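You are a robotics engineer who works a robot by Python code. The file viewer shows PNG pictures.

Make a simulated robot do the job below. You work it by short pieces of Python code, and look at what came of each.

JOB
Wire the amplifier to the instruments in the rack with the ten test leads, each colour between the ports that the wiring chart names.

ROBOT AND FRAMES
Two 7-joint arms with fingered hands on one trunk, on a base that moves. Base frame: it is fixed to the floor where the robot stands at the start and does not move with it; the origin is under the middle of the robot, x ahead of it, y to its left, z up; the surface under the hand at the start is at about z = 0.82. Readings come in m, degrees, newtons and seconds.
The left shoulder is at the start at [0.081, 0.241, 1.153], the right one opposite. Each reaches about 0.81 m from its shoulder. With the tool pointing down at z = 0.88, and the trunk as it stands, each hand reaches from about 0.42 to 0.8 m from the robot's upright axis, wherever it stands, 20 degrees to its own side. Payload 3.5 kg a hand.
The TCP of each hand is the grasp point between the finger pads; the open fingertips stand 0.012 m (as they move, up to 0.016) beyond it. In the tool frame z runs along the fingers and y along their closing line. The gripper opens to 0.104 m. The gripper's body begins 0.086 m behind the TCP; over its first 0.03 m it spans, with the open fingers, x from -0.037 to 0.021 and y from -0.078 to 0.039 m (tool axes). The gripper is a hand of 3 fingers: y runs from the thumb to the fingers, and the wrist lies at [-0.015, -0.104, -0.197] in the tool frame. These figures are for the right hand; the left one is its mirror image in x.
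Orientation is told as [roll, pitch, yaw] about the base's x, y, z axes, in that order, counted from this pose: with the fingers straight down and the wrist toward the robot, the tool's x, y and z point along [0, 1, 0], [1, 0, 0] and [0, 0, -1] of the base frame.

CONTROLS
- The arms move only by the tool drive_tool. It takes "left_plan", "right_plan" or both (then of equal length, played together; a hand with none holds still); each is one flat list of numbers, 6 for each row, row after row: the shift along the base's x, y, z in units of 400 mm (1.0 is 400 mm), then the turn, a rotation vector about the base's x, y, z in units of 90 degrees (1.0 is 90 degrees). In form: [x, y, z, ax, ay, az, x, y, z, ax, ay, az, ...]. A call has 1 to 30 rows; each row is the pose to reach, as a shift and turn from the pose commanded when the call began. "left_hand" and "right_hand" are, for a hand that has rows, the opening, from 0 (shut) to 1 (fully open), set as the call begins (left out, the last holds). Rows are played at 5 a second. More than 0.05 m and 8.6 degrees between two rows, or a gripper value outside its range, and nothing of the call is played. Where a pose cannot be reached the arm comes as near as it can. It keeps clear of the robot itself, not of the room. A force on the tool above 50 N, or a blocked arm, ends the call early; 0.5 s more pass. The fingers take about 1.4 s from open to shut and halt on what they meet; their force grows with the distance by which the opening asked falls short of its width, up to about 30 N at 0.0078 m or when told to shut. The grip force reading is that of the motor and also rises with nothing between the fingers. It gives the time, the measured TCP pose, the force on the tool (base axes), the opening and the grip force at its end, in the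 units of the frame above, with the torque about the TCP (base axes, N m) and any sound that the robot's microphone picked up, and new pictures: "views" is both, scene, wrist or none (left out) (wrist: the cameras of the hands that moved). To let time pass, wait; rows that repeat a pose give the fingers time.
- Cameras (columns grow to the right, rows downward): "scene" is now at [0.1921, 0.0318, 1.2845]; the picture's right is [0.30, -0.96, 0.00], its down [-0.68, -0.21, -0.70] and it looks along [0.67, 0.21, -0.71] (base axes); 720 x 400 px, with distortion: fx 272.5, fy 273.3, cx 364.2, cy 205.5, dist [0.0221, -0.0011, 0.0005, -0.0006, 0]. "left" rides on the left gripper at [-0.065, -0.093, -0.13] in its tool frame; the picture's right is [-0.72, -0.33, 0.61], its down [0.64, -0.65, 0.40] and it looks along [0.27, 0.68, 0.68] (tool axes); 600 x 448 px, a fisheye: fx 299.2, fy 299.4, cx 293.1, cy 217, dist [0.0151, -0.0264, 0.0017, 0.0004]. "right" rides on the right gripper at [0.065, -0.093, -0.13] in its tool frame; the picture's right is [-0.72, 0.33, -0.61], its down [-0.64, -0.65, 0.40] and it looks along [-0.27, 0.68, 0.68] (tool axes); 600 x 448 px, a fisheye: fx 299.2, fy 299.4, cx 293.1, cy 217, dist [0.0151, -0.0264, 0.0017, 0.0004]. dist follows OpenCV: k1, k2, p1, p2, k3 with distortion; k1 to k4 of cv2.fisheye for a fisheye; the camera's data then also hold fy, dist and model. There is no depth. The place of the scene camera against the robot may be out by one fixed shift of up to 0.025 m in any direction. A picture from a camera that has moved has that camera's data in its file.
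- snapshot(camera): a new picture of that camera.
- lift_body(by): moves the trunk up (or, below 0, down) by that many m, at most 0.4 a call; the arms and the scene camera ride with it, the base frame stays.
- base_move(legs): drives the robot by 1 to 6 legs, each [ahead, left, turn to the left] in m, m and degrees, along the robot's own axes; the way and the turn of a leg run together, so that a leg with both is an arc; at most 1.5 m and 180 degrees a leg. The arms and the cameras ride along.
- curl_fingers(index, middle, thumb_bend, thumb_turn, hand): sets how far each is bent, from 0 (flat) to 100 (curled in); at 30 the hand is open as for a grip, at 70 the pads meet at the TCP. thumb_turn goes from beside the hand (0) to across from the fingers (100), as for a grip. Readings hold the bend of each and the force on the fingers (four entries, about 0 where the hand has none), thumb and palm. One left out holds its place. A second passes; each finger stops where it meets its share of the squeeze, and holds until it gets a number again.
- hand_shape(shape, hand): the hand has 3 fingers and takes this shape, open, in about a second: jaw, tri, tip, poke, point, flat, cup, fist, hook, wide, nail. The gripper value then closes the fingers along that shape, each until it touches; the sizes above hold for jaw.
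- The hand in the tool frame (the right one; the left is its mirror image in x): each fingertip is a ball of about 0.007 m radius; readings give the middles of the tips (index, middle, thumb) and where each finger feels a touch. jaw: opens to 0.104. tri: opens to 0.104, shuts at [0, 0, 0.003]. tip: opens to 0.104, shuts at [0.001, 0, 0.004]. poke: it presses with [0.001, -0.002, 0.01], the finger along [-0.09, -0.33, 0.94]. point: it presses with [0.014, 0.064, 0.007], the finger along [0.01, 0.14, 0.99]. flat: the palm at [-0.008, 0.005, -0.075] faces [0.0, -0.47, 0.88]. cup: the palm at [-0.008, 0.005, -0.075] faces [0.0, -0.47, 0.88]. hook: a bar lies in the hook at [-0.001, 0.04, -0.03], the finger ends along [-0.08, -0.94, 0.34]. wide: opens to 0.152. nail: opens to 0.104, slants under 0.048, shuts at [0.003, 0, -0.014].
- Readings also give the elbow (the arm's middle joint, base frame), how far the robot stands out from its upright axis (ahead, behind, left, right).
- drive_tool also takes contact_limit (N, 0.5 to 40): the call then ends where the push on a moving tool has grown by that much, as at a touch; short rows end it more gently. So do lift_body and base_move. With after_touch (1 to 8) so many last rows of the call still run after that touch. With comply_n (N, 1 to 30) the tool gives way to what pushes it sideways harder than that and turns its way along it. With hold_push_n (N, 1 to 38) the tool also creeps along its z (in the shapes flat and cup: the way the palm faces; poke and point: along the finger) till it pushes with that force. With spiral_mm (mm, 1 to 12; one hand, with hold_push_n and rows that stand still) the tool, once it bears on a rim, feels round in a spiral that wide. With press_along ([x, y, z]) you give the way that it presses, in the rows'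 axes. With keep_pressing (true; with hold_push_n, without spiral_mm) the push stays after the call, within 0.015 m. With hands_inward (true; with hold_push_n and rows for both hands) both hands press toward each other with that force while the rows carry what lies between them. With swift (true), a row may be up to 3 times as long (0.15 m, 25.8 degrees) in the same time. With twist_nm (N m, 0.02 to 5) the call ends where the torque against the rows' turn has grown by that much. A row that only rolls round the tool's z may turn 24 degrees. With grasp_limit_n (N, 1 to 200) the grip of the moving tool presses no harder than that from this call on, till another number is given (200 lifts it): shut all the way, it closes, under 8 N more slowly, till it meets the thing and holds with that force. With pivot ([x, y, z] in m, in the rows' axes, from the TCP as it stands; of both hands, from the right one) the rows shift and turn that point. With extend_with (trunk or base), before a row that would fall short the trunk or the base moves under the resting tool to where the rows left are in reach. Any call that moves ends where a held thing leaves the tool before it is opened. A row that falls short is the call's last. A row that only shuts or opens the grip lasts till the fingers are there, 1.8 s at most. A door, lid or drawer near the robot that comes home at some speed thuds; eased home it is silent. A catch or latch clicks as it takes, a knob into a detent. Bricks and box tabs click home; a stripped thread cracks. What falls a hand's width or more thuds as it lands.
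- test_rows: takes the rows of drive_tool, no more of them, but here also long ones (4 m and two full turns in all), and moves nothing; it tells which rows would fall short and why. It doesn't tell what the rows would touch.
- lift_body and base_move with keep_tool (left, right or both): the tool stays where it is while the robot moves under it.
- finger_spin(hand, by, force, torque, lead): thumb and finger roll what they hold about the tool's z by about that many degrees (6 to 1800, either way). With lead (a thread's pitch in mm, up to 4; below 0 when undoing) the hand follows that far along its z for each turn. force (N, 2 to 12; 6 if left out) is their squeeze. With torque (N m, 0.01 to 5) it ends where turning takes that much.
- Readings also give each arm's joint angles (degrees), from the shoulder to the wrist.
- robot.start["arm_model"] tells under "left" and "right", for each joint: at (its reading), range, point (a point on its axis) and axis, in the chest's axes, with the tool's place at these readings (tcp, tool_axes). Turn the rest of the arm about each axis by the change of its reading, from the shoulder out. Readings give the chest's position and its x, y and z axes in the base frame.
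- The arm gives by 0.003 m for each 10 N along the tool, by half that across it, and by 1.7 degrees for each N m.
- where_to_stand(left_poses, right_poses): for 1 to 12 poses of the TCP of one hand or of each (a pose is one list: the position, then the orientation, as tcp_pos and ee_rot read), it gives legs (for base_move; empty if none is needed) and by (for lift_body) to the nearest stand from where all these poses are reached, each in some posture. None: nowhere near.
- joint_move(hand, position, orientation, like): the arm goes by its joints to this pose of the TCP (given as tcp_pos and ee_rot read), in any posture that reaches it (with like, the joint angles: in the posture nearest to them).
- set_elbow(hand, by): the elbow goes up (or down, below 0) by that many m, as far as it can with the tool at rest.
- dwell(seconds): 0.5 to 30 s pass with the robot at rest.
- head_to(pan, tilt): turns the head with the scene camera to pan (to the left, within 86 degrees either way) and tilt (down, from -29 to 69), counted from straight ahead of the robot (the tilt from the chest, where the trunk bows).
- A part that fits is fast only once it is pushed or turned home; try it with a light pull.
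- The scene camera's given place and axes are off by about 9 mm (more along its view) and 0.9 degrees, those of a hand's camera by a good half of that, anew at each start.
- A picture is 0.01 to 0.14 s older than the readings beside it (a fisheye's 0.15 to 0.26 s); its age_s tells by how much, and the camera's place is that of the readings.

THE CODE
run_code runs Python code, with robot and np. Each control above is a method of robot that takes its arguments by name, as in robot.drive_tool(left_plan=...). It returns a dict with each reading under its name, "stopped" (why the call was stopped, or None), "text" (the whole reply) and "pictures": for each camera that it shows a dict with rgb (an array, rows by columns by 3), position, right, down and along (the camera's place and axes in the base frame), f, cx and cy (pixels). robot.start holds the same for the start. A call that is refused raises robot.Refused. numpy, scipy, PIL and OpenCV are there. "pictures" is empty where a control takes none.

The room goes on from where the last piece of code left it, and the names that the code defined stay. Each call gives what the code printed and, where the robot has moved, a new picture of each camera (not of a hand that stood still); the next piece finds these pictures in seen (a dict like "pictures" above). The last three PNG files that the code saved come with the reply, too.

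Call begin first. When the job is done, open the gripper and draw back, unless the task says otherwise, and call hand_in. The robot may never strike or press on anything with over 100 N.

Request:
begin()

```text
The code runs in /workdir/runs/start0.
t: 0.0
left_tcp_pos: [0.378, 0.227, 1.2426]
left_ee_rot: [0.1, 0.0, 0.0]
left_force: [-0.3, 0.7, 0.0]
left_ft_torque: [0.03, 0.0, -0.01]
left_opening: 0.1037
left_finger_force: 0.1
left_shape: jaw
left_bend: [30.0, 30.0, 30.0, 97.0]
left_finger forces: [0.0, 0.0, 0.0, 0.1, 0.0, 0.0]
left_fingertips: [[-0.0061, 0.058, 0.003], [0.0114, 0.059, 0.0043], [-0.0003, -0.0595, 0.0014]]
left_joint angles: [130.1, 51.8, -58.3, 118.6, 99.5, -115.2, 67.8]
left_elbow: [0.2481, 0.4639, 1.2693]
right_tcp_pos: [0.5398, -0.1745, 1.264]
right_ee_rot: [0.0, 0.1, -0.1]
right_force: [-0.2, 0.6, 0.2]
right_ft_torque: [0.0, 0.03, -0.01]
right_opening: 0.1037
right_finger_force: 0.0
right_shape: jaw
right_bend: [30.0, 30.0, 30.0, 97.0]
right_finger forces: [0.0, 0.0, 0.0, 0.0, 0.0, 0.0]
right_fingertips: [[0.0061, 0.0579, 0.0028], [-0.0113, 0.0597, 0.0047], [0.0005, -0.0587, 0.0018]]
right_joint angles: [117.7, 26.6, -52.2, 83.2, 67.5, -115.2, 45.8]
right_elbow: [0.3443, -0.3567, 1.2557]
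trunk travel left (down, up): [-0.25, 0.504]
robot x, y, heading: [0.0011, -0.0016, -0.3]
stands out: [0.616, 0.24, 0.535, 0.433]
chest position: [0.0612, -0.0005, 1.1562]
chest axes: [[0.9853, 0.0, -0.1709], [0.0, 1.0, 0.0], [0.1709, 0.0, 0.9853]]
head pan, tilt: [17.2, 45.4]
at 0 s; pictures: scene, right, left
```

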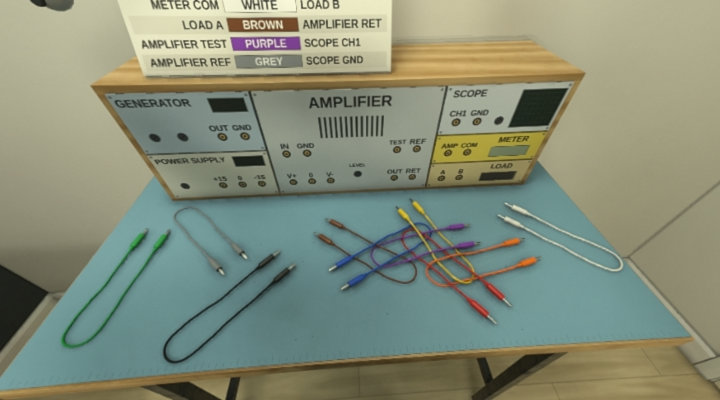

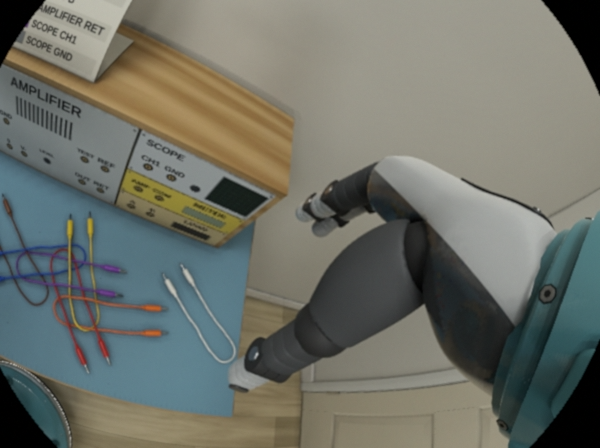

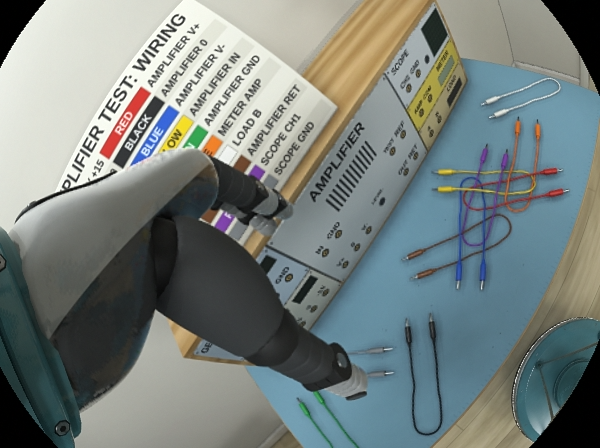

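```python
import cv2, json
from PIL import Image
print(robot.start.keys())
print({k:v for k,v in robot.start['pictures']['scene'].items() if k!='rgb'})
print({k:v for k,v in robot.start['pictures']['left'].items() if k!='rgb'})
print(robot.start['arm_model'])
def save(img,name,scale=1,crop=None):
    a=img
    if crop: 
        x0,y0,x1,y1=crop; a=a[y0:y1,x0:x1]
    if scale!=1: a=cv2.resize(a,None,fx=scale,fy=scale,interpolation=cv2.INTER_CUBIC)
    Image.fromarray(a).save(name)
S0=robot.start['pictures']
r=robot.head_to(pan=17,tilt=12)
S1=r['pictures']['scene']
save(S1['rgb'],'a.png',2)
save(S0['scene']['rgb'],'b.png',2)
```

```text
dict_keys(['stopped', 'text', 't', 'left_tcp_pos', 'left_ee_rot', 'left_force', 'left_ft_torque', 'left_opening', 'left_finger_force', 'left_shape', 'left_bend', 'left_finger forces', 'left_fingertips', 'left_joint angles', 'left_elbow', 'right_tcp_pos', 'right_ee_rot', 'right_force', 'right_ft_torque', 'right_opening', 'right_finger_force', 'right_shape', 'right_bend', 'right_finger forces', 'right_fingertips', 'right_joint angles', 'right_elbow', 'trunk travel left (down, up)', 'robot x, y, heading', 'stands out', 'chest position', 'chest axes', 'head pan, tilt', 'pictures', 'arm_model'])
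{'position': array([0.1921, 0.0318, 1.2845]), 'right': array([ 0.2957, -0.9553,  0.    ]), 'down': array([-0.6796, -0.2104, -0.7028]), 'along': array([ 0.6714,  0.2078, -0.7114]), 'f': 272.5, 'cx': 364.2, 'cy': 205.5, 'fy': 273.3, 'dist': array([ 0.0221, -0.0011,  0.0005, -0.0006,  0.    ]), 'model': 'radial', 'age_s': 0.043}
{'position': array([0.2861, 0.1632, 1.372 ]), 'right': array([-0.3272, -0.7194, -0.6126]), 'down': array([-0.6544,  0.6403, -0.4023]), 'along': array([ 0.6817,  0.2693, -0.6803]), 'f': 299.2, 'cx': 293.1, 'cy': 217.0, 'fy': 299.4, 'dist': array([ 0.0151, -0.0264,  0.0017,  0.0004]), 'model': 'fisheye', 'age_s': 0.261}
{'left': {'at': [130.13, 51.81, -58.28, 118.57, 99.5, -115.17, 67.75], 'range': [[-66.0, 170.0], [-23.0, 147.0], [-147.0, 147.0], [2.0, 144.0], [-164.0, 164.0], [-115.0, 115.0], [-172.0, 172.0]], 'point': [[0.02, 0.1735, 0.0], [0.02, 0.2405, 0.0], [0.0628, 0.3116, 0.0361], [0.1675, 0.4625, 0.1441], [0.1752, 0.4004, 0.2138], [0.161, 0.2419, 0.3162], [0.2011, 0.2419, 0.2785]], 'axis': [[0.0, -1.0, 0.0], [-0.6445, 0.0, 0.7646], [-0.4727, -0.786, -0.3984], [0.8642, -0.325, -0.3841], [0.0747, 0.8377, -0.5409], [-0.6334, -0.3792, -0.6746], [-0.7289, -0.0006, 0.6846]], 'slides': [False, False, False, False, False, False, False], 'tcp': [0.2975, 0.2269, 0.1396], 'tool_axes': [[-0.0008, 1.0, 0.0], [0.9854, 0.0008, 0.1701], [0.1701, 0.0001, -0.9854]]}, 'right': {'at': [117.68, 26.61, -52.22, 83.22, 67.53, -115.16, 45.79], 'range': [[-66.0, 170.0], [-23.0, 147.0], [-147.0, 147.0], [2.0, 144.0], [-164.0, 164.0], [-115.0, 115.0], [-172.0, 172.0]], 'point': [[0.02, -0.1735, 0.0], [0.02, -0.2405, 0.0], [0.0916, -0.281, 0.0376], [0.2596, -0.3553, 0.1456], [0.293, -0.3127, 0.222], [0.3161, -0.1898, 0.3641], [0.3562, -0.1899, 0.3265]], 'axis': [[0.0, -1.0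, 0.0], [0.4646, 0.0, -0.8855], [0.7918, -0.4479, 0.4154], [-0.6102, -0.5478, 0.5724], [0.122, 0.6488, 0.7511], [0.4902, -0.6974, 0.5228], [0.7292, -0.0004, -0.6843]], 'slides': [False, False, False, False, False, False, False], 'tcp': [0.4527, -0.1748, 0.1876], 'tool_axes': [[0.0004, 1.0, -0.0002], [0.9853, -0.0004, 0.1706], [0.1706, -0.0002, -0.9853]]}}
at 1 s; pictures: scene, a.png, b.png
```

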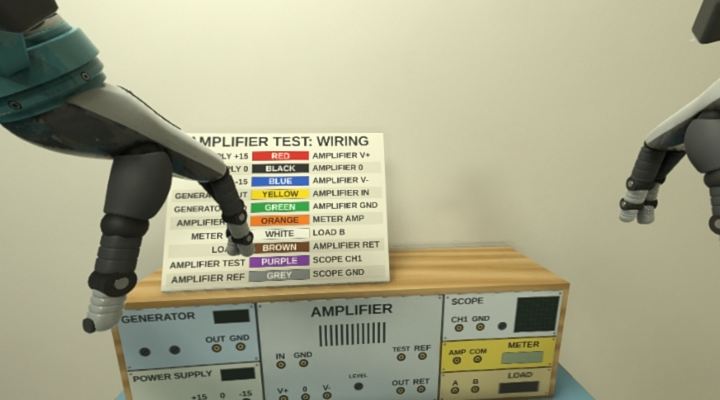

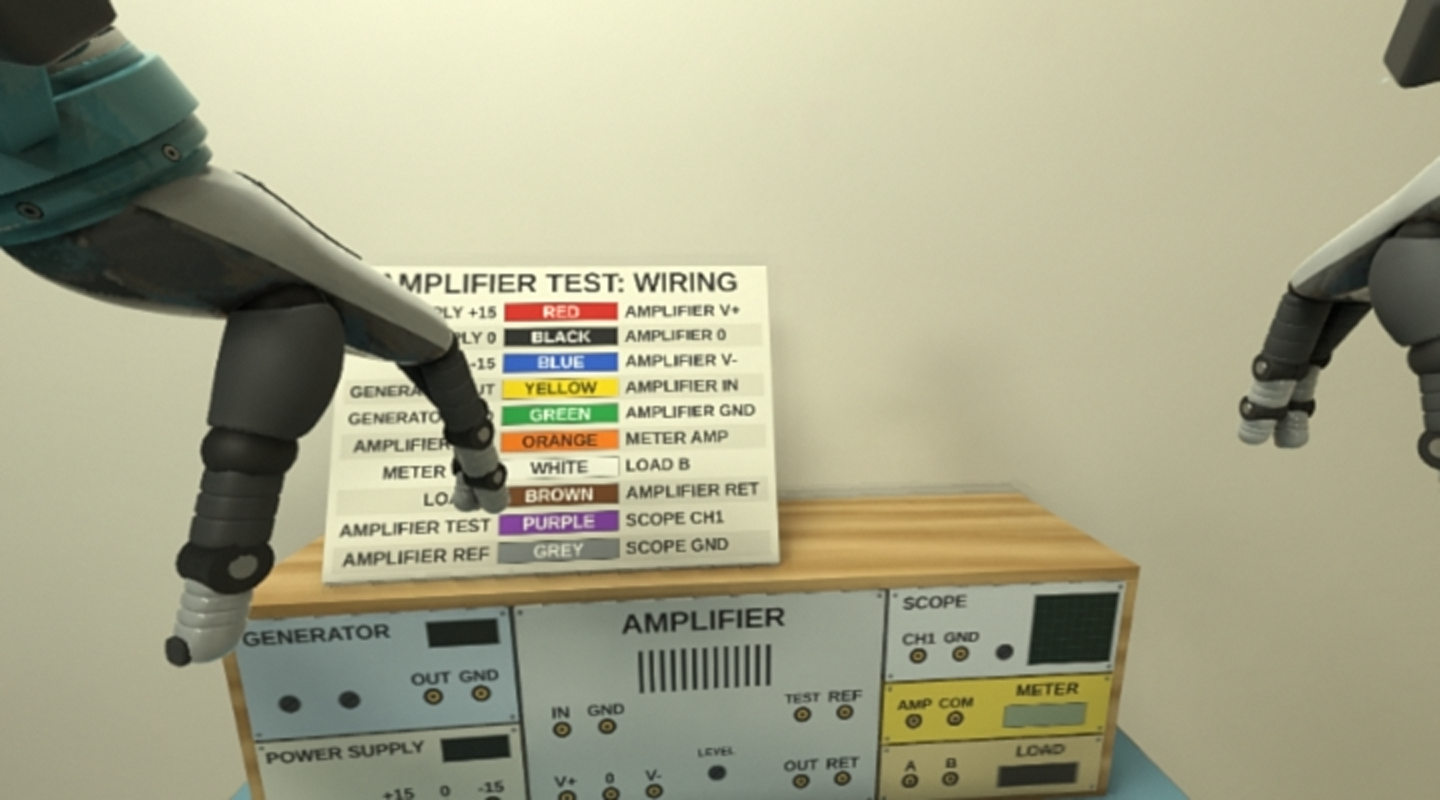

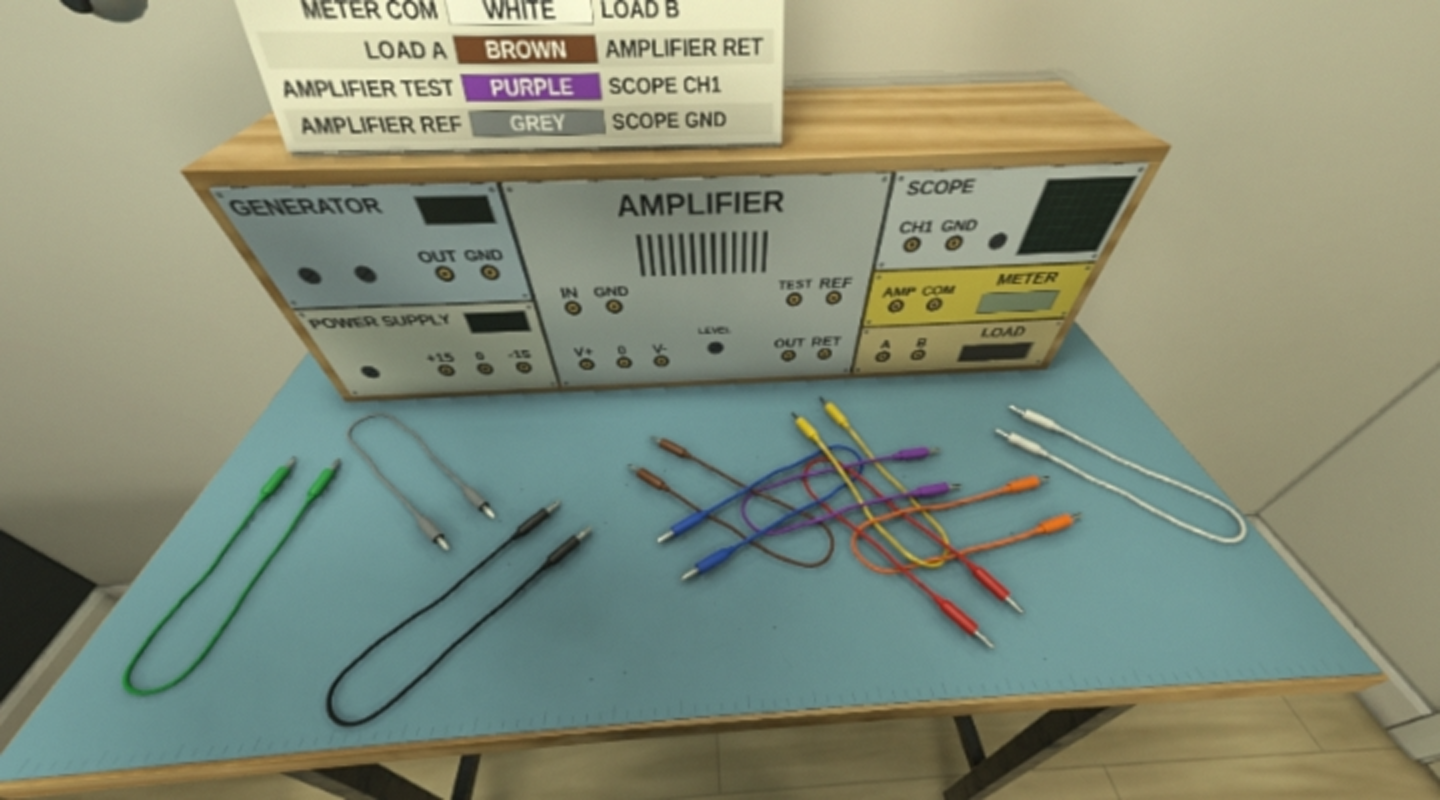

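```python
import time
from scipy.spatial.transform import Rotation as Rot
from scipy.optimize import least_squares
def K(c): return np.array([[c['f'],0,c['cx']],[0,c['fy'],c['cy']],[0,0,1.]])
def Rc(c): return np.array([c['right'],c['down'],c['along']]).T
def ray(c,uv):
    uv=np.array(uv,float).reshape(-1,1,2)
    if c['model']=='fisheye':
        x=(uv[:,0,0]-c['cx'])/c['f']; y=(uv[:,0,1]-c['cy'])/c['fy']
        td=np.hypot(x,y); t=td.copy(); k=c['dist']
        for _ in range(20):
            t=td/(1+k[0]*t**2+k[1]*t**4+k[2]*t**6+k[3]*t**8)
        s=np.sin(t)/np.maximum(td,1e-9)
        d=np.stack([x*s,y*s,np.cos(t)],1)
    else:
        p=cv2.undistortPoints(uv,K(c),np.array(c['dist'])).reshape(-1,2)
        d=np.c_[p,np.ones(len(p))]
    d=d@Rc(c).T
    d/=np.linalg.norm(d,axis=1)[:,None]
    return d if len(d)>1 else d[0]
def proj(c,P):
    P=np.array(P,float); one=P.ndim==1
    q=(P.reshape(-1,3)-c['position'])@Rc(c)
    if c['model']=='fisheye':
        r=np.hypot(q[:,0],q[:,1]); t=np.arctan2(r,q[:,2]); k=c['dist']
        td=t*(1+k[0]*t**2+k[1]*t**4+k[2]*t**6+k[3]*t**8)
        uv=np.stack([c['cx']+c['f']*td*q[:,0]/np.maximum(r,1e-12),c['cy']+c['fy']*td*q[:,1]/np.maximum(r,1e-12)],1)
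    else:
        uv=cv2.projectPoints(q,np.zeros(3),np.zeros(3),K(c),np.array(c['dist']))[0].reshape(-1,2)
    return uv[0] if one else uv
def onz(c,uv,z):
    d=ray(c,uv); t=(z-c['position'][2])/d[...,2]
    return c['position']+d*np.array(t)[...,None]
def onplane(c,uv,p0,n):
    d=ray(c,uv); t=((np.array(p0)-c['position'])@n)/(d@n)
    return c['position']+d*np.array(t)[...,None]
def tri(obs):
    A=np.zeros((3,3));b=np.zeros(3)
    for c,uv in obs:
        d=ray(c,uv);M=np.eye(3)-np.outer(d,d);A+=M;b+=M@c['position']
    P=np.linalg.solve(A,b)
    return P,[np.round(proj(c,P)-uv,1) for c,uv in obs]
np.set_printoptions(precision=4,suppress=True,linewidth=150)
c=S0['scene']
for nm,uv in dict(rackBL=(345,401),rackBR=(1047,368),tabFR=(1384,675),tabFL=(0,778),tabL=(310,352),tabR=(1080,325)).items():
    print(nm,onz(c,np.array(uv)/2,0.82))
save(S0['left']['rgb'],'a.png',2.5)
save(S0['right']['rgb'],'b.png',2.5)
```

```text
rackBL [0.5101 0.6143 0.82  ]
rackBR [ 0.8265 -0.2022  0.82  ]
tabFR [ 0.5042 -0.4174  0.82  ]
tabFL [0.1346 0.5492 0.82  ]
tabL [0.5717 0.7279 0.82  ]
tabR [ 0.9386 -0.2544  0.82  ]
at 1 s; pictures: a.png, b.png
```

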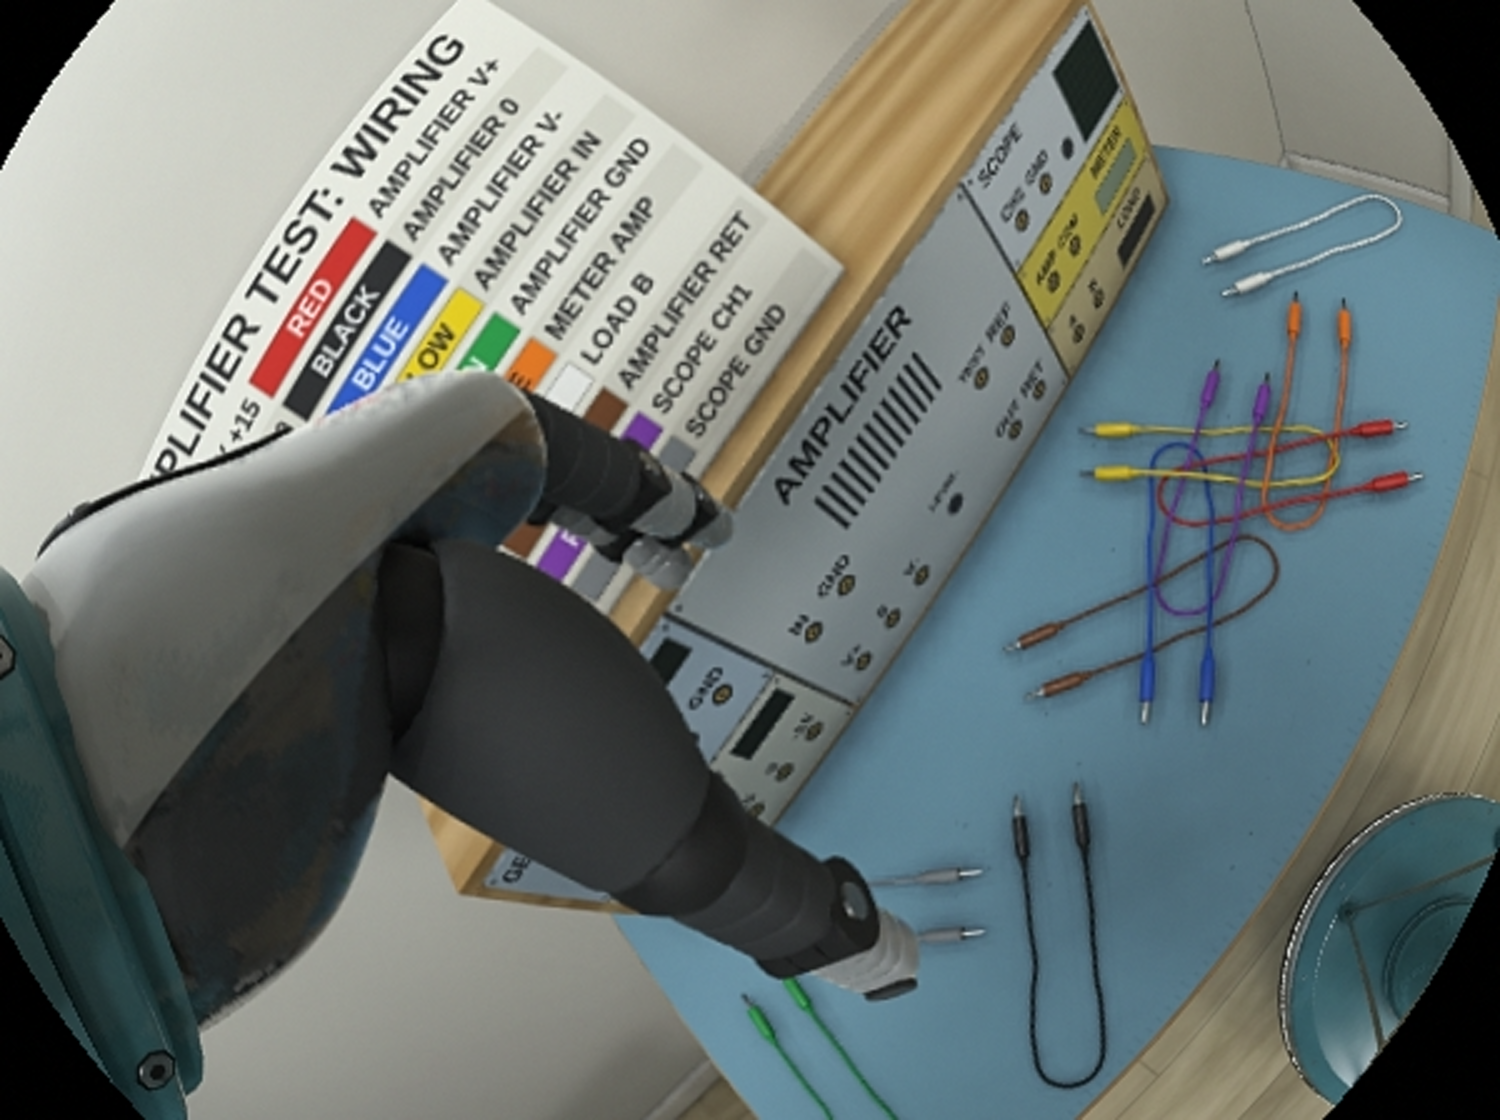

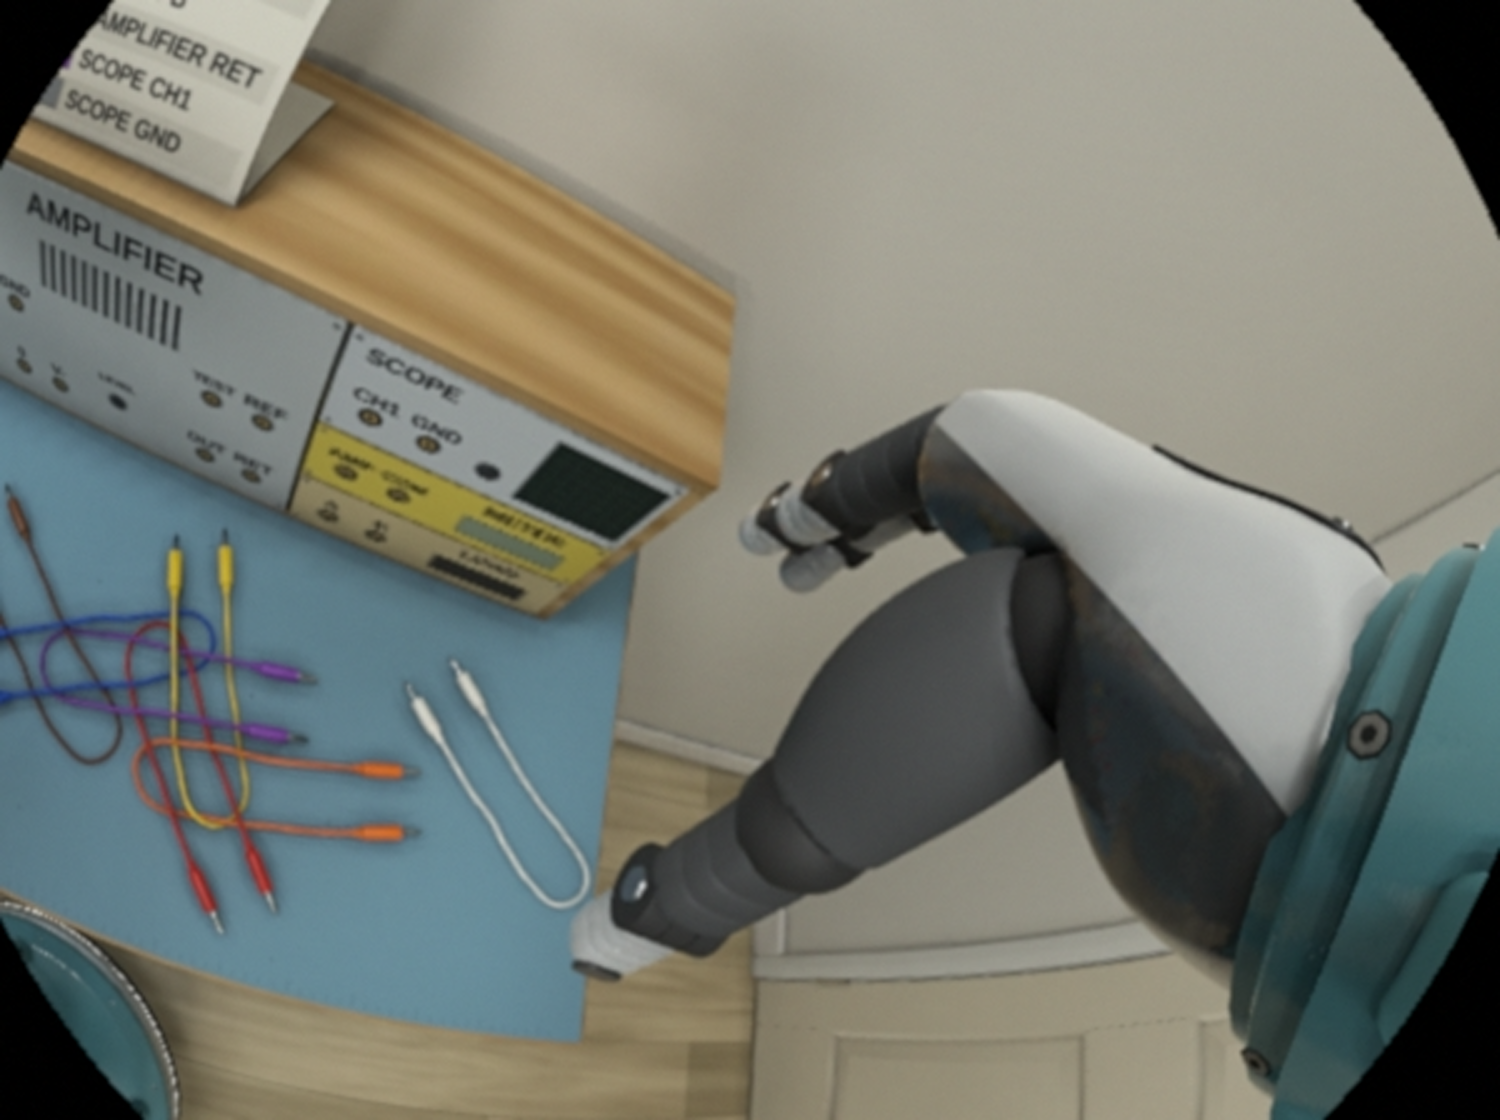

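```python
pS=dict(gOUT=(445,273),gGND=(490,272),pP=(446,370),p0=(485,368),pM=(524,367),IN=(573,307),aGND=(614,306),VP=(586,364),a0=(624,362),VM=(661,361),TEST=(794,299),REF=(833,297),OUT=(788,355),RET=(824,353),CH1=(911,244),sGND=(954,242),AMP=(896,305),COM=(934,304),A=(883,356),B=(918,354))
pL=dict(gGND=(722,693),p0=(785,771),pM=(814,731),IN=(813,632),aGND=(845,584),VP=(863,661),a0=(892,617),VM=(921,574),TEST=(981,378),REF=(1007,336),OUT=(1015,429),RET=(1039,389),CH1=(1021,220),sGND=(1045,183),AMP=(1053,281),COM=(1076,245),A=(1078,333),B=(1098,298))
pR=dict(aGND=(15,302),a0=(24,365),VM=(60,384),TEST=(211,398),REF=(263,422),OUT=(205,454),RET=(251,475),CH1=(370,417),sGND=(428,444),AMP=(346,471),COM=(399,495),A=(328,515),B=(376,536))
P0={}
for k in pS:
    obs=[(S0['scene'],(np.array(pS[k])+.5)/2-.5)]
    if k in pL: obs.append((S0['left'],(np.array(pL[k])+.5)/2.5-.5))
    if k in pR: obs.append((S0['right'],(np.array(pR[k])+.5)/2.5-.5))
    if len(obs)>1:
        P,e=tri(obs);P0[k]=P;print(k,P,e)
A_=np.array([P0[k] for k in pR]); 
A_=np.array(list(P0.values()));m=A_.mean(0);print(np.linalg.svd(A_-m)[2],m)
r=robot.base_move(legs=[[0,0,21]])
print(r['text'])
r=robot.head_to(pan=0,tilt=40)
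```

```text
gGND [0.5323 0.3495 1.0336] [array([ 1.8, -0.9]), array([-0.2,  2.2])]
p0 [0.5203 0.3852 0.926 ] [array([ 1.9, -1. ]), array([-0.2,  2.1])]
pM [0.5348 0.3517 0.9235] [array([ 1.5, -0.8]), array([-0.2,  1.8])]
IN [0.5542 0.2922 0.9946] [array([ 1.1, -0.6]), array([-0.1,  1.4])]
aGND [0.6051 0.2702 0.9536] [array([6.1, 4.9]), array([-2.7, -0.6]), array([-3.5, -4.5])]
VP [0.5554 0.2932 0.9255] [array([ 1.3, -0.8]), array([-0.1,  1.7])]
a0 [0.6056 0.2701 0.8793] [array([5.7, 4.1]), array([-2.5, -0.4]), array([-3.3, -4.1])]
VM [0.6198 0.2315 0.8792] [array([5.5, 4. ]), array([-2.5, -0.4]), array([-3.4, -4.1])]
TEST [0.6674 0.0969 0.9566] [array([5.2, 4.9]), array([-2.9, -1.6]), array([-4.2, -4.7])]
REF [0.6817 0.0586 0.9572] [array([5.3, 5. ]), array([-2.9, -1.8]), array([-4.5, -4.9])]
OUT [0.6678 0.097  0.8824] [array([5. , 4.2]), array([-2.8, -1.3]), array([-3.9, -3.9])]
RET [0.681  0.0585 0.8844] [array([5. , 4.2]), array([-2.8, -1.4]), array([-4. , -3.9])]
CH1 [ 0.7025 -0.0049  1.0162] [array([5.7, 5.2]), array([-2.8, -1.9]), array([-4.8, -5.5])]
sGND [ 0.7144 -0.043   1.0183] [array([5.4, 5.1]), array([-2.8, -2.3]), array([-4.8, -5.2])]
AMP [ 0.7028 -0.0051  0.9471] [array([4.9, 4.6]), array([-2.8, -2. ]), array([-4.3, -4.3])]
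COM [ 0.7153 -0.0435  0.9481] [array([5.2, 4.5]), array([-3.1, -2.1]), array([-4.6, -4. ])]
A [ 0.7034 -0.0053  0.8781] [array([4.5, 4.1]), array([-2.6, -1.8]), array([-3.8, -3.7])]
B [ 0.7163 -0.0433  0.8799] [array([4.7, 4.1]), array([-2.6, -1.9]), array([-4. , -3.8])]
[[ 0.4134 -0.9104 -0.0148]
 [ 0.0869  0.0556 -0.9947]
 [-0.9064 -0.4099 -0.1021]] [0.6378 0.145  0.938 ]
t: 2.8
left_tcp_pos: [0.2677, 0.3524, 1.244]
left_ee_rot: [-0.1, 0.0, 21.8]
left_force: [0.2, 0.3, 0.0]
left_ft_torque: [0.02, -0.02, 0.02]
left_opening: 0.1037
left_finger_force: 0.1
left_shape: jaw
left_bend: [30.0, 30.0, 30.0, 97.0]
left_finger forces: [0.1, 0.0, 0.0, 0.0, 0.0, 0.0]
left_fingertips: [[-0.0061, 0.058, 0.003], [0.0114, 0.059, 0.0043], [-0.0003, -0.0595, 0.0014]]
left_joint angles: [130.1, 51.9, -58.2, 118.6, 99.5, -115.1, 67.8]
left_elbow: [0.0617, 0.5243, 1.2681]
right_tcp_pos: [0.5662, 0.039, 1.2638]
right_ee_rot: [-0.2, 0.1, 21.8]
right_force: [-0.5, 0.4, -0.1]
right_ft_torque: [-0.01, 0.01, -0.04]
right_opening: 0.1037
right_finger_force: 0.1
right_shape: jaw
right_bend: [30.0, 30.0, 30.0, 97.0]
right_finger forces: [0.0, 0.1, 0.0, 0.0, 0.0, 0.0]
right_fingertips: [[0.0061, 0.0579, 0.0028], [-0.0113, 0.0597, 0.0047], [0.0005, -0.0587, 0.0018]]
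right_joint angles: [117.7, 26.6, -52.3, 83.1, 67.5, -115.2, 45.7]
right_elbow: [0.4506, -0.2008, 1.2564]
trunk travel left (down, up): [-0.25, 0.504]
robot x, y, heading: [-0.0012, -0.0056, 21.8]
stands out: [0.616, 0.24, 0.536, 0.432]
chest position: [0.0571, 0.024, 1.1562]
chest axes: [[0.9149, 0.3659, -0.1708], [-0.3714, 0.9285, -0.0008], [0.1583, 0.0642, 0.9853]]
head pan, tilt: [17.1, 12.1]
at 4 s; pictures: scene, right, left
```

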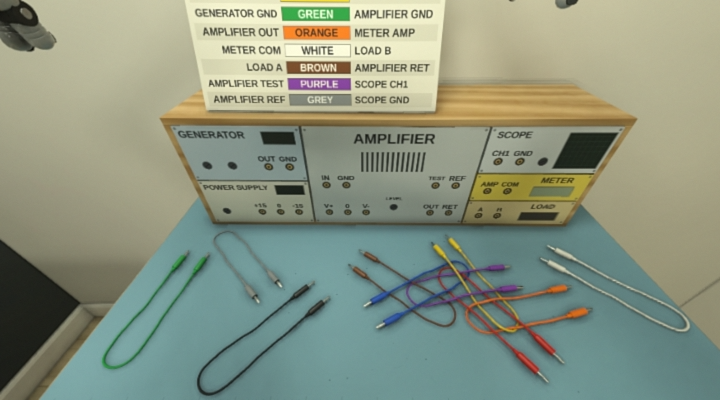

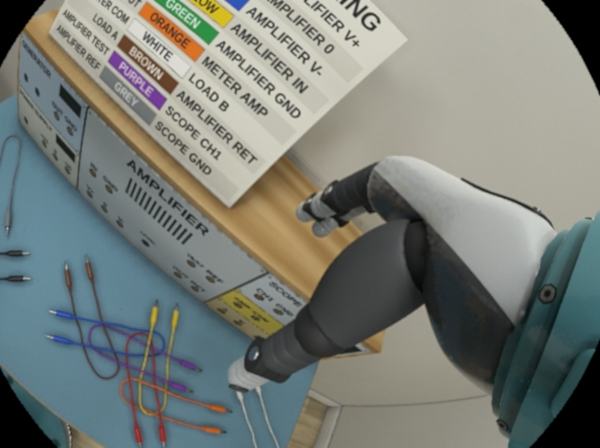

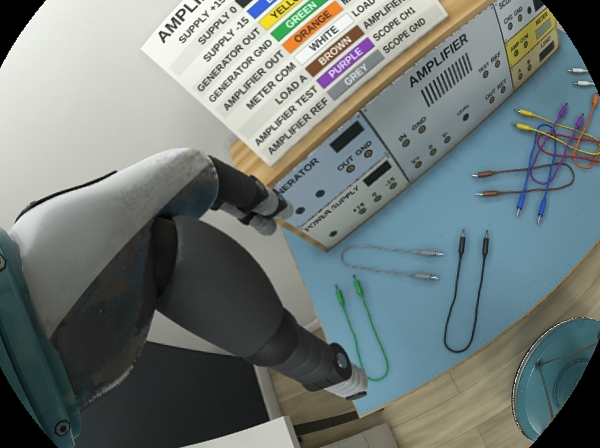

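```python
R0=np.array([[0,1,0],[1,0,0],[0,0,-1.]]).T
ST={'r':r}
def upd(r):
    ST['r']=r
    if r.get('stopped'): print('STOPPED:',r['stopped'])
    return r
def pose(h,r=None):
    r=r or ST['r']
    return np.array(r[h+'_tcp_pos'],float),Rot.from_euler('xyz',r[h+'_ee_rot'],degrees=True).as_matrix()@R0
def eul(R): return Rot.from_matrix(R@R0.T).as_euler('xyz',degrees=True)
def grip(h,o,n=2,**kw):
    return upd(robot.drive_tool(**{h+'_plan':[0]*6*n,h+'_hand':o},**kw))
CAL=[]
def rec(r,names):
    for n in names:
        c=robot.snapshot(camera=n)
        c=c['pictures'][n] if 'pictures' in c else c
        CAL.append((n,c,r))
s=robot.snapshot(camera='scene'); print(s.keys()); print(s.get('text'))
for sh in ['tip','nail','tri','jaw']:
    upd(robot.hand_shape(shape=sh,hand='left'))
    for o in [0.4,0.25,0.12,0]:
        r=grip('left',o,views='wrist')
        print(sh,o,r['left_opening'],r['left_fingertips'],r['left_bend'],r['left_finger_force'])
        if o==0.12: ST[sh]=r['pictures']['left']['rgb']
save(np.vstack([np.hstack([ST['tip'],ST['nail']]),np.hstack([ST['tri'],ST['jaw']])]),'a.png')
```

```text
dict_keys(['stopped', 'text', 'taken', 'pictures'])
taken
tip 0.4 0.0426 [[-0.0008, 0.0278, 0.0045], [0.009, -0.0032, -0.0472], [0.0, -0.0299, 0.0033]] [54.0, 93.0, 54.0, 100.0] 0.1
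tip 0.25 0.0241 [[-0.0004, 0.0198, 0.0042], [0.009, -0.0039, -0.0478], [-0.0003, -0.0206, 0.0039]] [59.0, 93.0, 62.0, 100.0] 0.2
tip 0.12 0.012 [[-0.0006, 0.0141, 0.005], [0.009, -0.0039, -0.0478], [-0.001, -0.0141, 0.0034]] [65.0, 93.0, 65.0, 100.0] 0.1
tip 0 0.0001 [[-0.002, 0.0021, 0.0044], [0.0095, -0.0038, -0.0514], [0.0036, -0.0028, 0.0015]] [70.0, 96.0, 70.0, 100.0] 30.2
nail 0.4 0.0421 [[-0.0008, 0.0281, -0.0143], [0.0086, -0.0039, -0.0466], [-0.0008, -0.0296, -0.0153]] [63.0, 93.0, 42.0, 100.0] 0.1
nail 0.25 0.0246 [[-0.0021, 0.0191, -0.0137], [0.0086, -0.0039, -0.0466], [-0.002, -0.0196, -0.0146]] [71.0, 93.0, 50.0, 100.0] 0.0
nail 0.12 0.0119 [[-0.0027, 0.012, -0.0143], [0.0085, -0.0045, -0.0477], [-0.0018, -0.0129, -0.0151]] [74.0, 93.0, 50.0, 100.0] 0.1
nail 0 0.0 [[-0.0053, 0.0013, -0.0147], [0.0085, -0.003, -0.0487], [-0.0019, -0.0068, -0.0163]] [77.0, 94.0, 50.0, 100.0] 29.9
tri 0.4 0.0419 [[-0.0083, 0.028, 0.0048], [0.0092, 0.0282, 0.0042], [0.0002, -0.0282, 0.0028]] [54.0, 54.0, 54.0, 100.0] 0.3
tri 0.25 0.026 [[-0.0091, 0.019, 0.0042], [0.0093, 0.0204, 0.0044], [-0.0002, -0.0198, 0.0025]] [61.0, 61.0, 60.0, 100.0] 0.1
tri 0.12 0.0123 [[-0.008, 0.0091, 0.0022], [0.0087, 0.0096, 0.002], [-0.0006, -0.0071, 0.0003]] [70.0, 69.0, 65.0, 100.0] 0.1
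tri 0 0.0001 [[-0.0094, 0.0026, 0.0035], [0.0089, 0.0024, 0.0022], [-0.0013, 0.0014, 0.001]] [71.0, 72.0, 72.0, 100.0] 30.3
jaw 0.4 0.0421 [[-0.0058, 0.0281, 0.0041], [0.012, 0.0278, 0.0034], [0.0003, -0.0289, 0.0028]] [54.0, 54.0, 54.0, 100.0] 0.1
jaw 0.25 0.0246 [[-0.0061, 0.0188, 0.0042], [0.0115, 0.0194, 0.0039], [0.0003, -0.0196, 0.0032]] [61.0, 60.0, 60.0, 100.0] 0.0
jaw 0.12 0.0106 [[-0.0056, 0.0125, 0.0038], [0.0113, 0.0128, 0.0037], [0.0004, -0.0145, 0.0025]] [65.0, 65.0, 66.0, 100.0] 0.0
jaw 0 0.0 [[-0.0061, 0.0022, 0.0041], [0.0096, 0.0028, 0.0023], [0.0013, -0.0012, 0.002]] [70.0, 71.0, 70.0, 100.0] 30.4
at 30 s; pictures: scene, left, a.png
```

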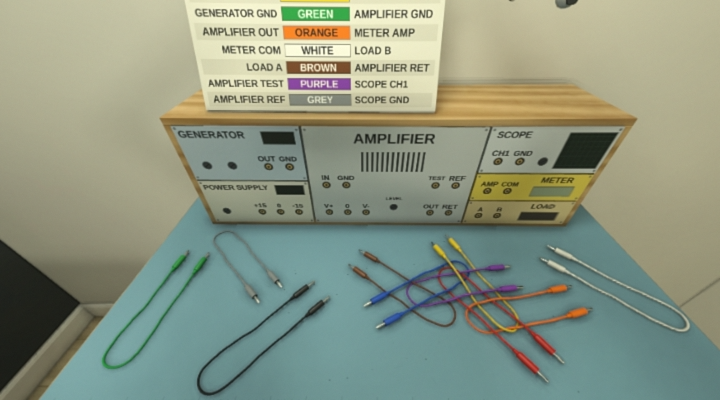

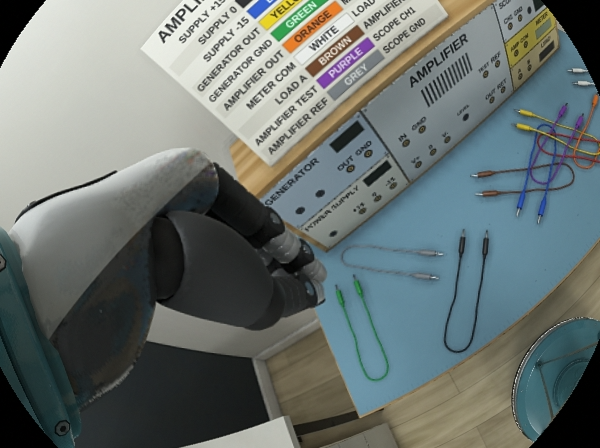

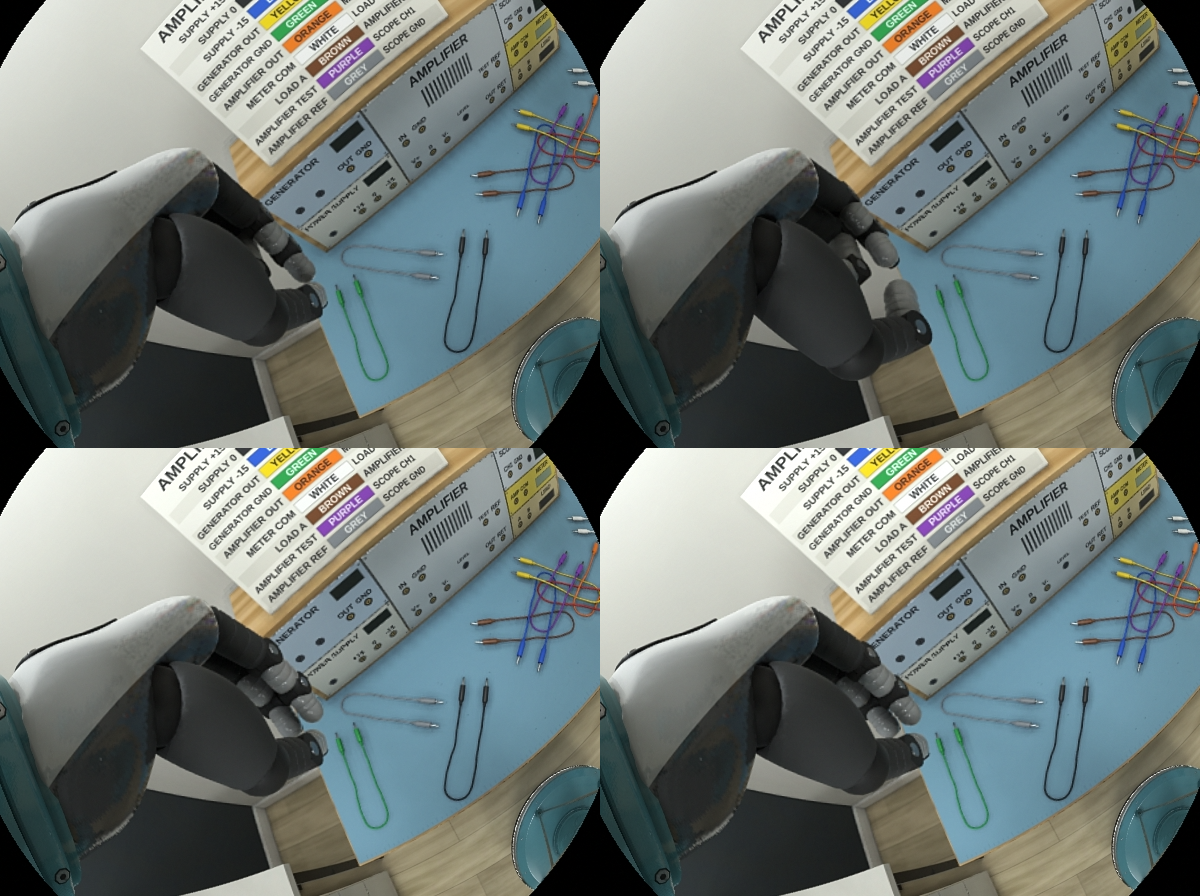

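```python
ALPHA=np.radians(20.0)
def Rz(a): return Rot.from_rotvec([0,0,a]).as_matrix()
def W(p): return np.array(p,float)@Rz(ALPHA).T
def iW(p): return np.array(p,float)@Rz(ALPHA)
def RW(yaw,pitch=0,roll=0): return Rz(ALPHA)@Rot.from_euler('xyz',[roll,pitch,yaw],degrees=True).as_matrix()@R0
def Rpin(h,theta,tilt,roll=0):
    p=W([np.cos(np.radians(theta)),np.sin(np.radians(theta)),0]); up=np.array([0,0,1.])
    y=np.cross(up,p)*(1 if h=='right' else -1); a=np.radians(tilt)
    z=p*np.sin(a)-up*np.cos(a); R=np.array([np.cross(y,z),y,z]).T
    return Rot.from_rotvec(p*np.radians(roll)*(1 if h=='right' else -1)).as_matrix()@R
def interp(p0,Ra,wps,step,dang):
    out=[];p=p0;R=Ra
    for q,Q in wps:
        q=p if q is None else np.array(q,float); Q=R if Q is None else Q
        rv=Rot.from_matrix(Q@R.T).as_rotvec()
        n=max(1,int(np.ceil(max(np.linalg.norm(q-p)/step,np.degrees(np.linalg.norm(rv))/dang))))
        for i in range(1,n+1): out.append((p+(q-p)*i/n,Rot.from_rotvec(rv*i/n).as_matrix()@R))
        p=q;R=Q
    return out
def torows(p0,Ra,ps):
    return [float(x) for p,R in ps for x in np.r_[(p-p0)/0.4,Rot.from_matrix(R@Ra.T).as_rotvec()/(np.pi/2)]]
def test(h,wps):
    p0,Ra=pose(h); ps=interp(p0,Ra,wps,0.06,12)[:30]
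    return robot.test_rows(**{h+'_plan':torows(p0,Ra,ps)})['text']
def path(h,wps,step=0.03,dang=7,o=None,hold=0,**kw):
    p0,Ra=pose(h); ps=interp(p0,Ra,wps,step,dang); ps+= [ps[-1]]*hold
    while ps:
        ch,ps=ps[:30],ps[30:]
        a={h+'_plan':torows(p0,Ra,ch)}
        if o is not None: a[h+'_hand']=o
        r=upd(robot.drive_tool(**a,**kw))
        if r['stopped']: return r
        p0,Ra=ch[-1]
    p,R=pose(h); e=np.linalg.norm(p-p0); ea=np.degrees(np.linalg.norm(Rot.from_matrix(R@Ra.T).as_rotvec()))
    if (e>0.004 or ea>2) and 'hold_push_n' not in kw: print('OFF',h,round(e,4),round(ea,1),r['text'][:300])
    return r
def go(h,p=None,R=None,**kw): return path(h,[(p,R)],**kw)
def snap(n):
    return robot.snapshot(camera=n)['pictures'][n]
def info(h):
    r=ST['r'];p,R=pose(h)
    print(h,'W',iW(p),'eul',np.round(eul(Rz(-ALPHA)@R),1),'F',np.round(iW(r[h+'_force']),1),'op',r[h+'_opening'],'gf',r[h+'_finger_force'],'q',r[h+'_joint angles'])
for h in ['left','right']:
    upd(robot.hand_shape(shape='tip',hand=h)); grip(h,0.3); info(h)
print(test('left',[(W([0.45,0.2,1.05]),RW(0))]))
print(test('right',[(W([0.45,-0.2,1.05]),RW(0))]))
print(test('left',[(W([0.45,0.2,1.05]),RW(-30)),(W([0.5,0.15,0.95]),Rpin('left',0,35))]))
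print(test('right',[(W([0.45,-0.2,1.05]),RW(30)),(W([0.5,-0.15,0.95]),Rpin('right',0,35))]))
print({k:iW(v) for k,v in P0.items() if k in pR})
```

```text
left W [0.3722 0.2392 1.2433] eul [0.  0.  1.8] F [0.8 0.  0.6] op 0.0293 gf 0.1 q [130.1, 51.8, -58.3, 118.6, 99.5, -115.2, 67.8]
right W [ 0.5453 -0.1574  1.2627] eul [-0.1  0.   1.8] F [ 0.5 -0.2 -0.8] op 0.03 gf 0.1 q [117.7, 26.6, -52.2, 83.2, 67.5, -115.2, 45.8]
every row is in reach
left fingertips at the last pose, as now bent (base frame): [[0.375, 0.349, 1.045], [0.347, 0.348, 1.096], [0.331, 0.333, 1.046]]
every row is in reach
right fingertips at the last pose, as now bent (base frame): [[0.512, -0.027, 1.048], [0.49, -0.044, 1.098], [0.47, -0.042, 1.048]]
every row is in reach
left fingertips at the last pose, as now bent (base frame): [[0.428, 0.29, 0.946], [0.398, 0.308, 0.993], [0.411, 0.334, 0.947]]
every row is in reach
right fingertips at the last pose, as now bent (base frame): [[0.515, 0.051, 0.948], [0.504, 0.019, 0.995], [0.53, 0.01, 0.948]]
{'aGND': array([0.661 , 0.047 , 0.9536]), 'a0': array([0.6615, 0.0467, 0.8793]), 'VM': array([0.6616, 0.0055, 0.8792]), 'TEST': array([ 0.6603, -0.1372,  0.9566]), 'REF': array([ 0.6606, -0.1781,  0.9572]), 'OUT': array([ 0.6607, -0.1373,  0.8824]), 'RET': array([ 0.6599, -0.178 ,  0.8844]), 'CH1': array([ 0.6584, -0.2449,  1.0162]), 'sGND': array([ 0.6566, -0.2848,  1.0183]), 'AMP': array([ 0.6586, -0.2452,  0.9471]), 'COM': array([ 0.6573, -0.2855,  0.9481]), 'A': array([ 0.6592, -0.2455,  0.8781]), 'B': array([ 0.6583, -0.2857,  0.8799])}
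at 36 s; pictures: scene, right, left
```

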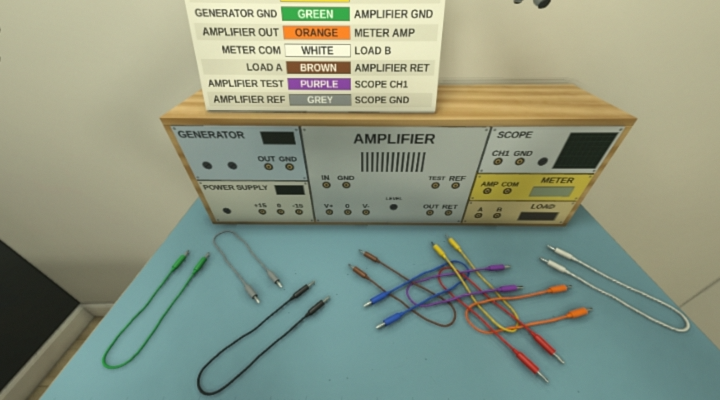

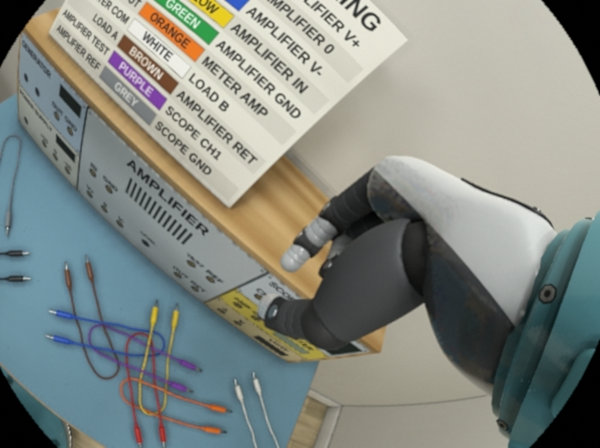

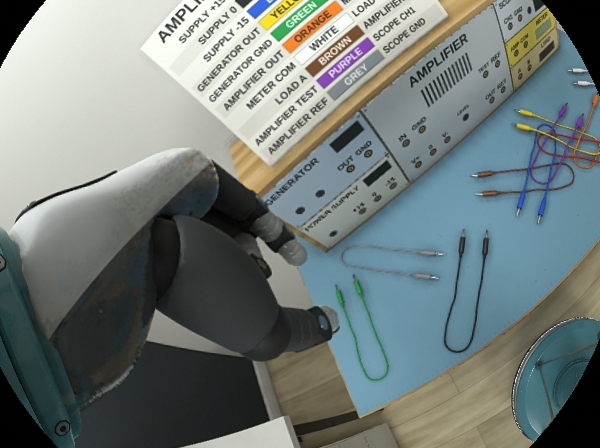

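```python
CAL=[]
def shot(n):
    r=upd(robot.dwell(seconds=0.5)); c=snap(n); CAL.append((n,c,r)); return c
shot('left');shot('right');shot('scene')
go('right',W([0.45,-0.3,1.15]),RW(0))
ims=[]
for p,R in [([0.45,0.25,1.08],RW(0)),([0.5,0.3,0.97],RW(0,-20)),([0.54,0.3,0.94],RW(15,-30)),([0.55,0.12,0.95],RW(0,-25)),([0.54,0.2,0.95],Rpin('left',45,20)),([0.55,0.15,0.95],Rpin('left',0,35)),([0.56,0.02,0.97],Rpin('left',0,50)),([0.55,-0.03,0.97],RW(-15,-20))]:
    go('left',W(p),R); info('left'); ims.append(shot('left')['rgb'])
save(np.vstack([np.hstack(ims[0:2]),np.hstack(ims[2:4])]),'a.png')
save(np.vstack([np.hstack(ims[4:6]),np.hstack(ims[6:8])]),'b.png')
```

```text
left W [0.4491 0.2492 1.0797] eul [-0.1  0.1 -0.1] F [ 0.4 -0.  -0.1] op 0.03 gf 0.1 q [112.1, 62.6, -75.8, 129.6, 76.9, -90.0, 64.1]
left W [0.5006 0.2999 0.9703] eul [ -0.  -20.1  -0.2] F [ 0.1 -0.4 -0.2] op 0.0301 gf 0.1 q [88.5, 77.0, -85.3, 135.9, 30.2, -61.3, 72.8]
left W [0.5408 0.299  0.9383] eul [ -0.6 -30.   15.4] F [ 0.6 -0.3  0.3] op 0.0301 gf 0.1 q [81.2, 63.9, -90.3, 130.4, 4.9, -78.7, 93.9]
left W [0.5502 0.1214 0.9504] eul [  0.5 -25.4   0. ] F [-0.2  0.2  0. ] op 0.0301 gf 0.1 q [85.8, 37.2, -88.6, 124.1, 14.4, -86.0, 87.1]
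left W [0.5389 0.2004 0.9519] eul [ 19.7   0.1 -45.2] F [ 0.3 -0.3 -0.4] op 0.0301 gf 0.1 q [105.1, 52.2, -97.5, 116.9, 59.7, -56.5, 21.4]
left W [0.5494 0.148  0.9486] eul [ 35.3  -0.1 -90. ] F [0.8 0.2 0.2] op 0.0301 gf 0.0 q [103.8, 51.9, -101.5, 111.1, 82.5, -32.2, -40.8]
left W [0.5583 0.0202 0.9695] eul [ 49.7   0.3 -89.7] F [0.1 0.3 0.2] op 0.0301 gf 0.0 q [95.7, 32.9, -93.8, 113.4, 38.1, -42.5, -5.7]
left W [ 0.5516 -0.0271  0.9704] eul [  0.  -20.4 -15.1] F [-0.4 -0.5 -0.7] op 0.0301 gf 0.2 q [73.9, 12.7, -69.1, 108.4, 16.5, -85.8, 62.0]
at 57 s; pictures: scene, right, left, a.png, b.png
```

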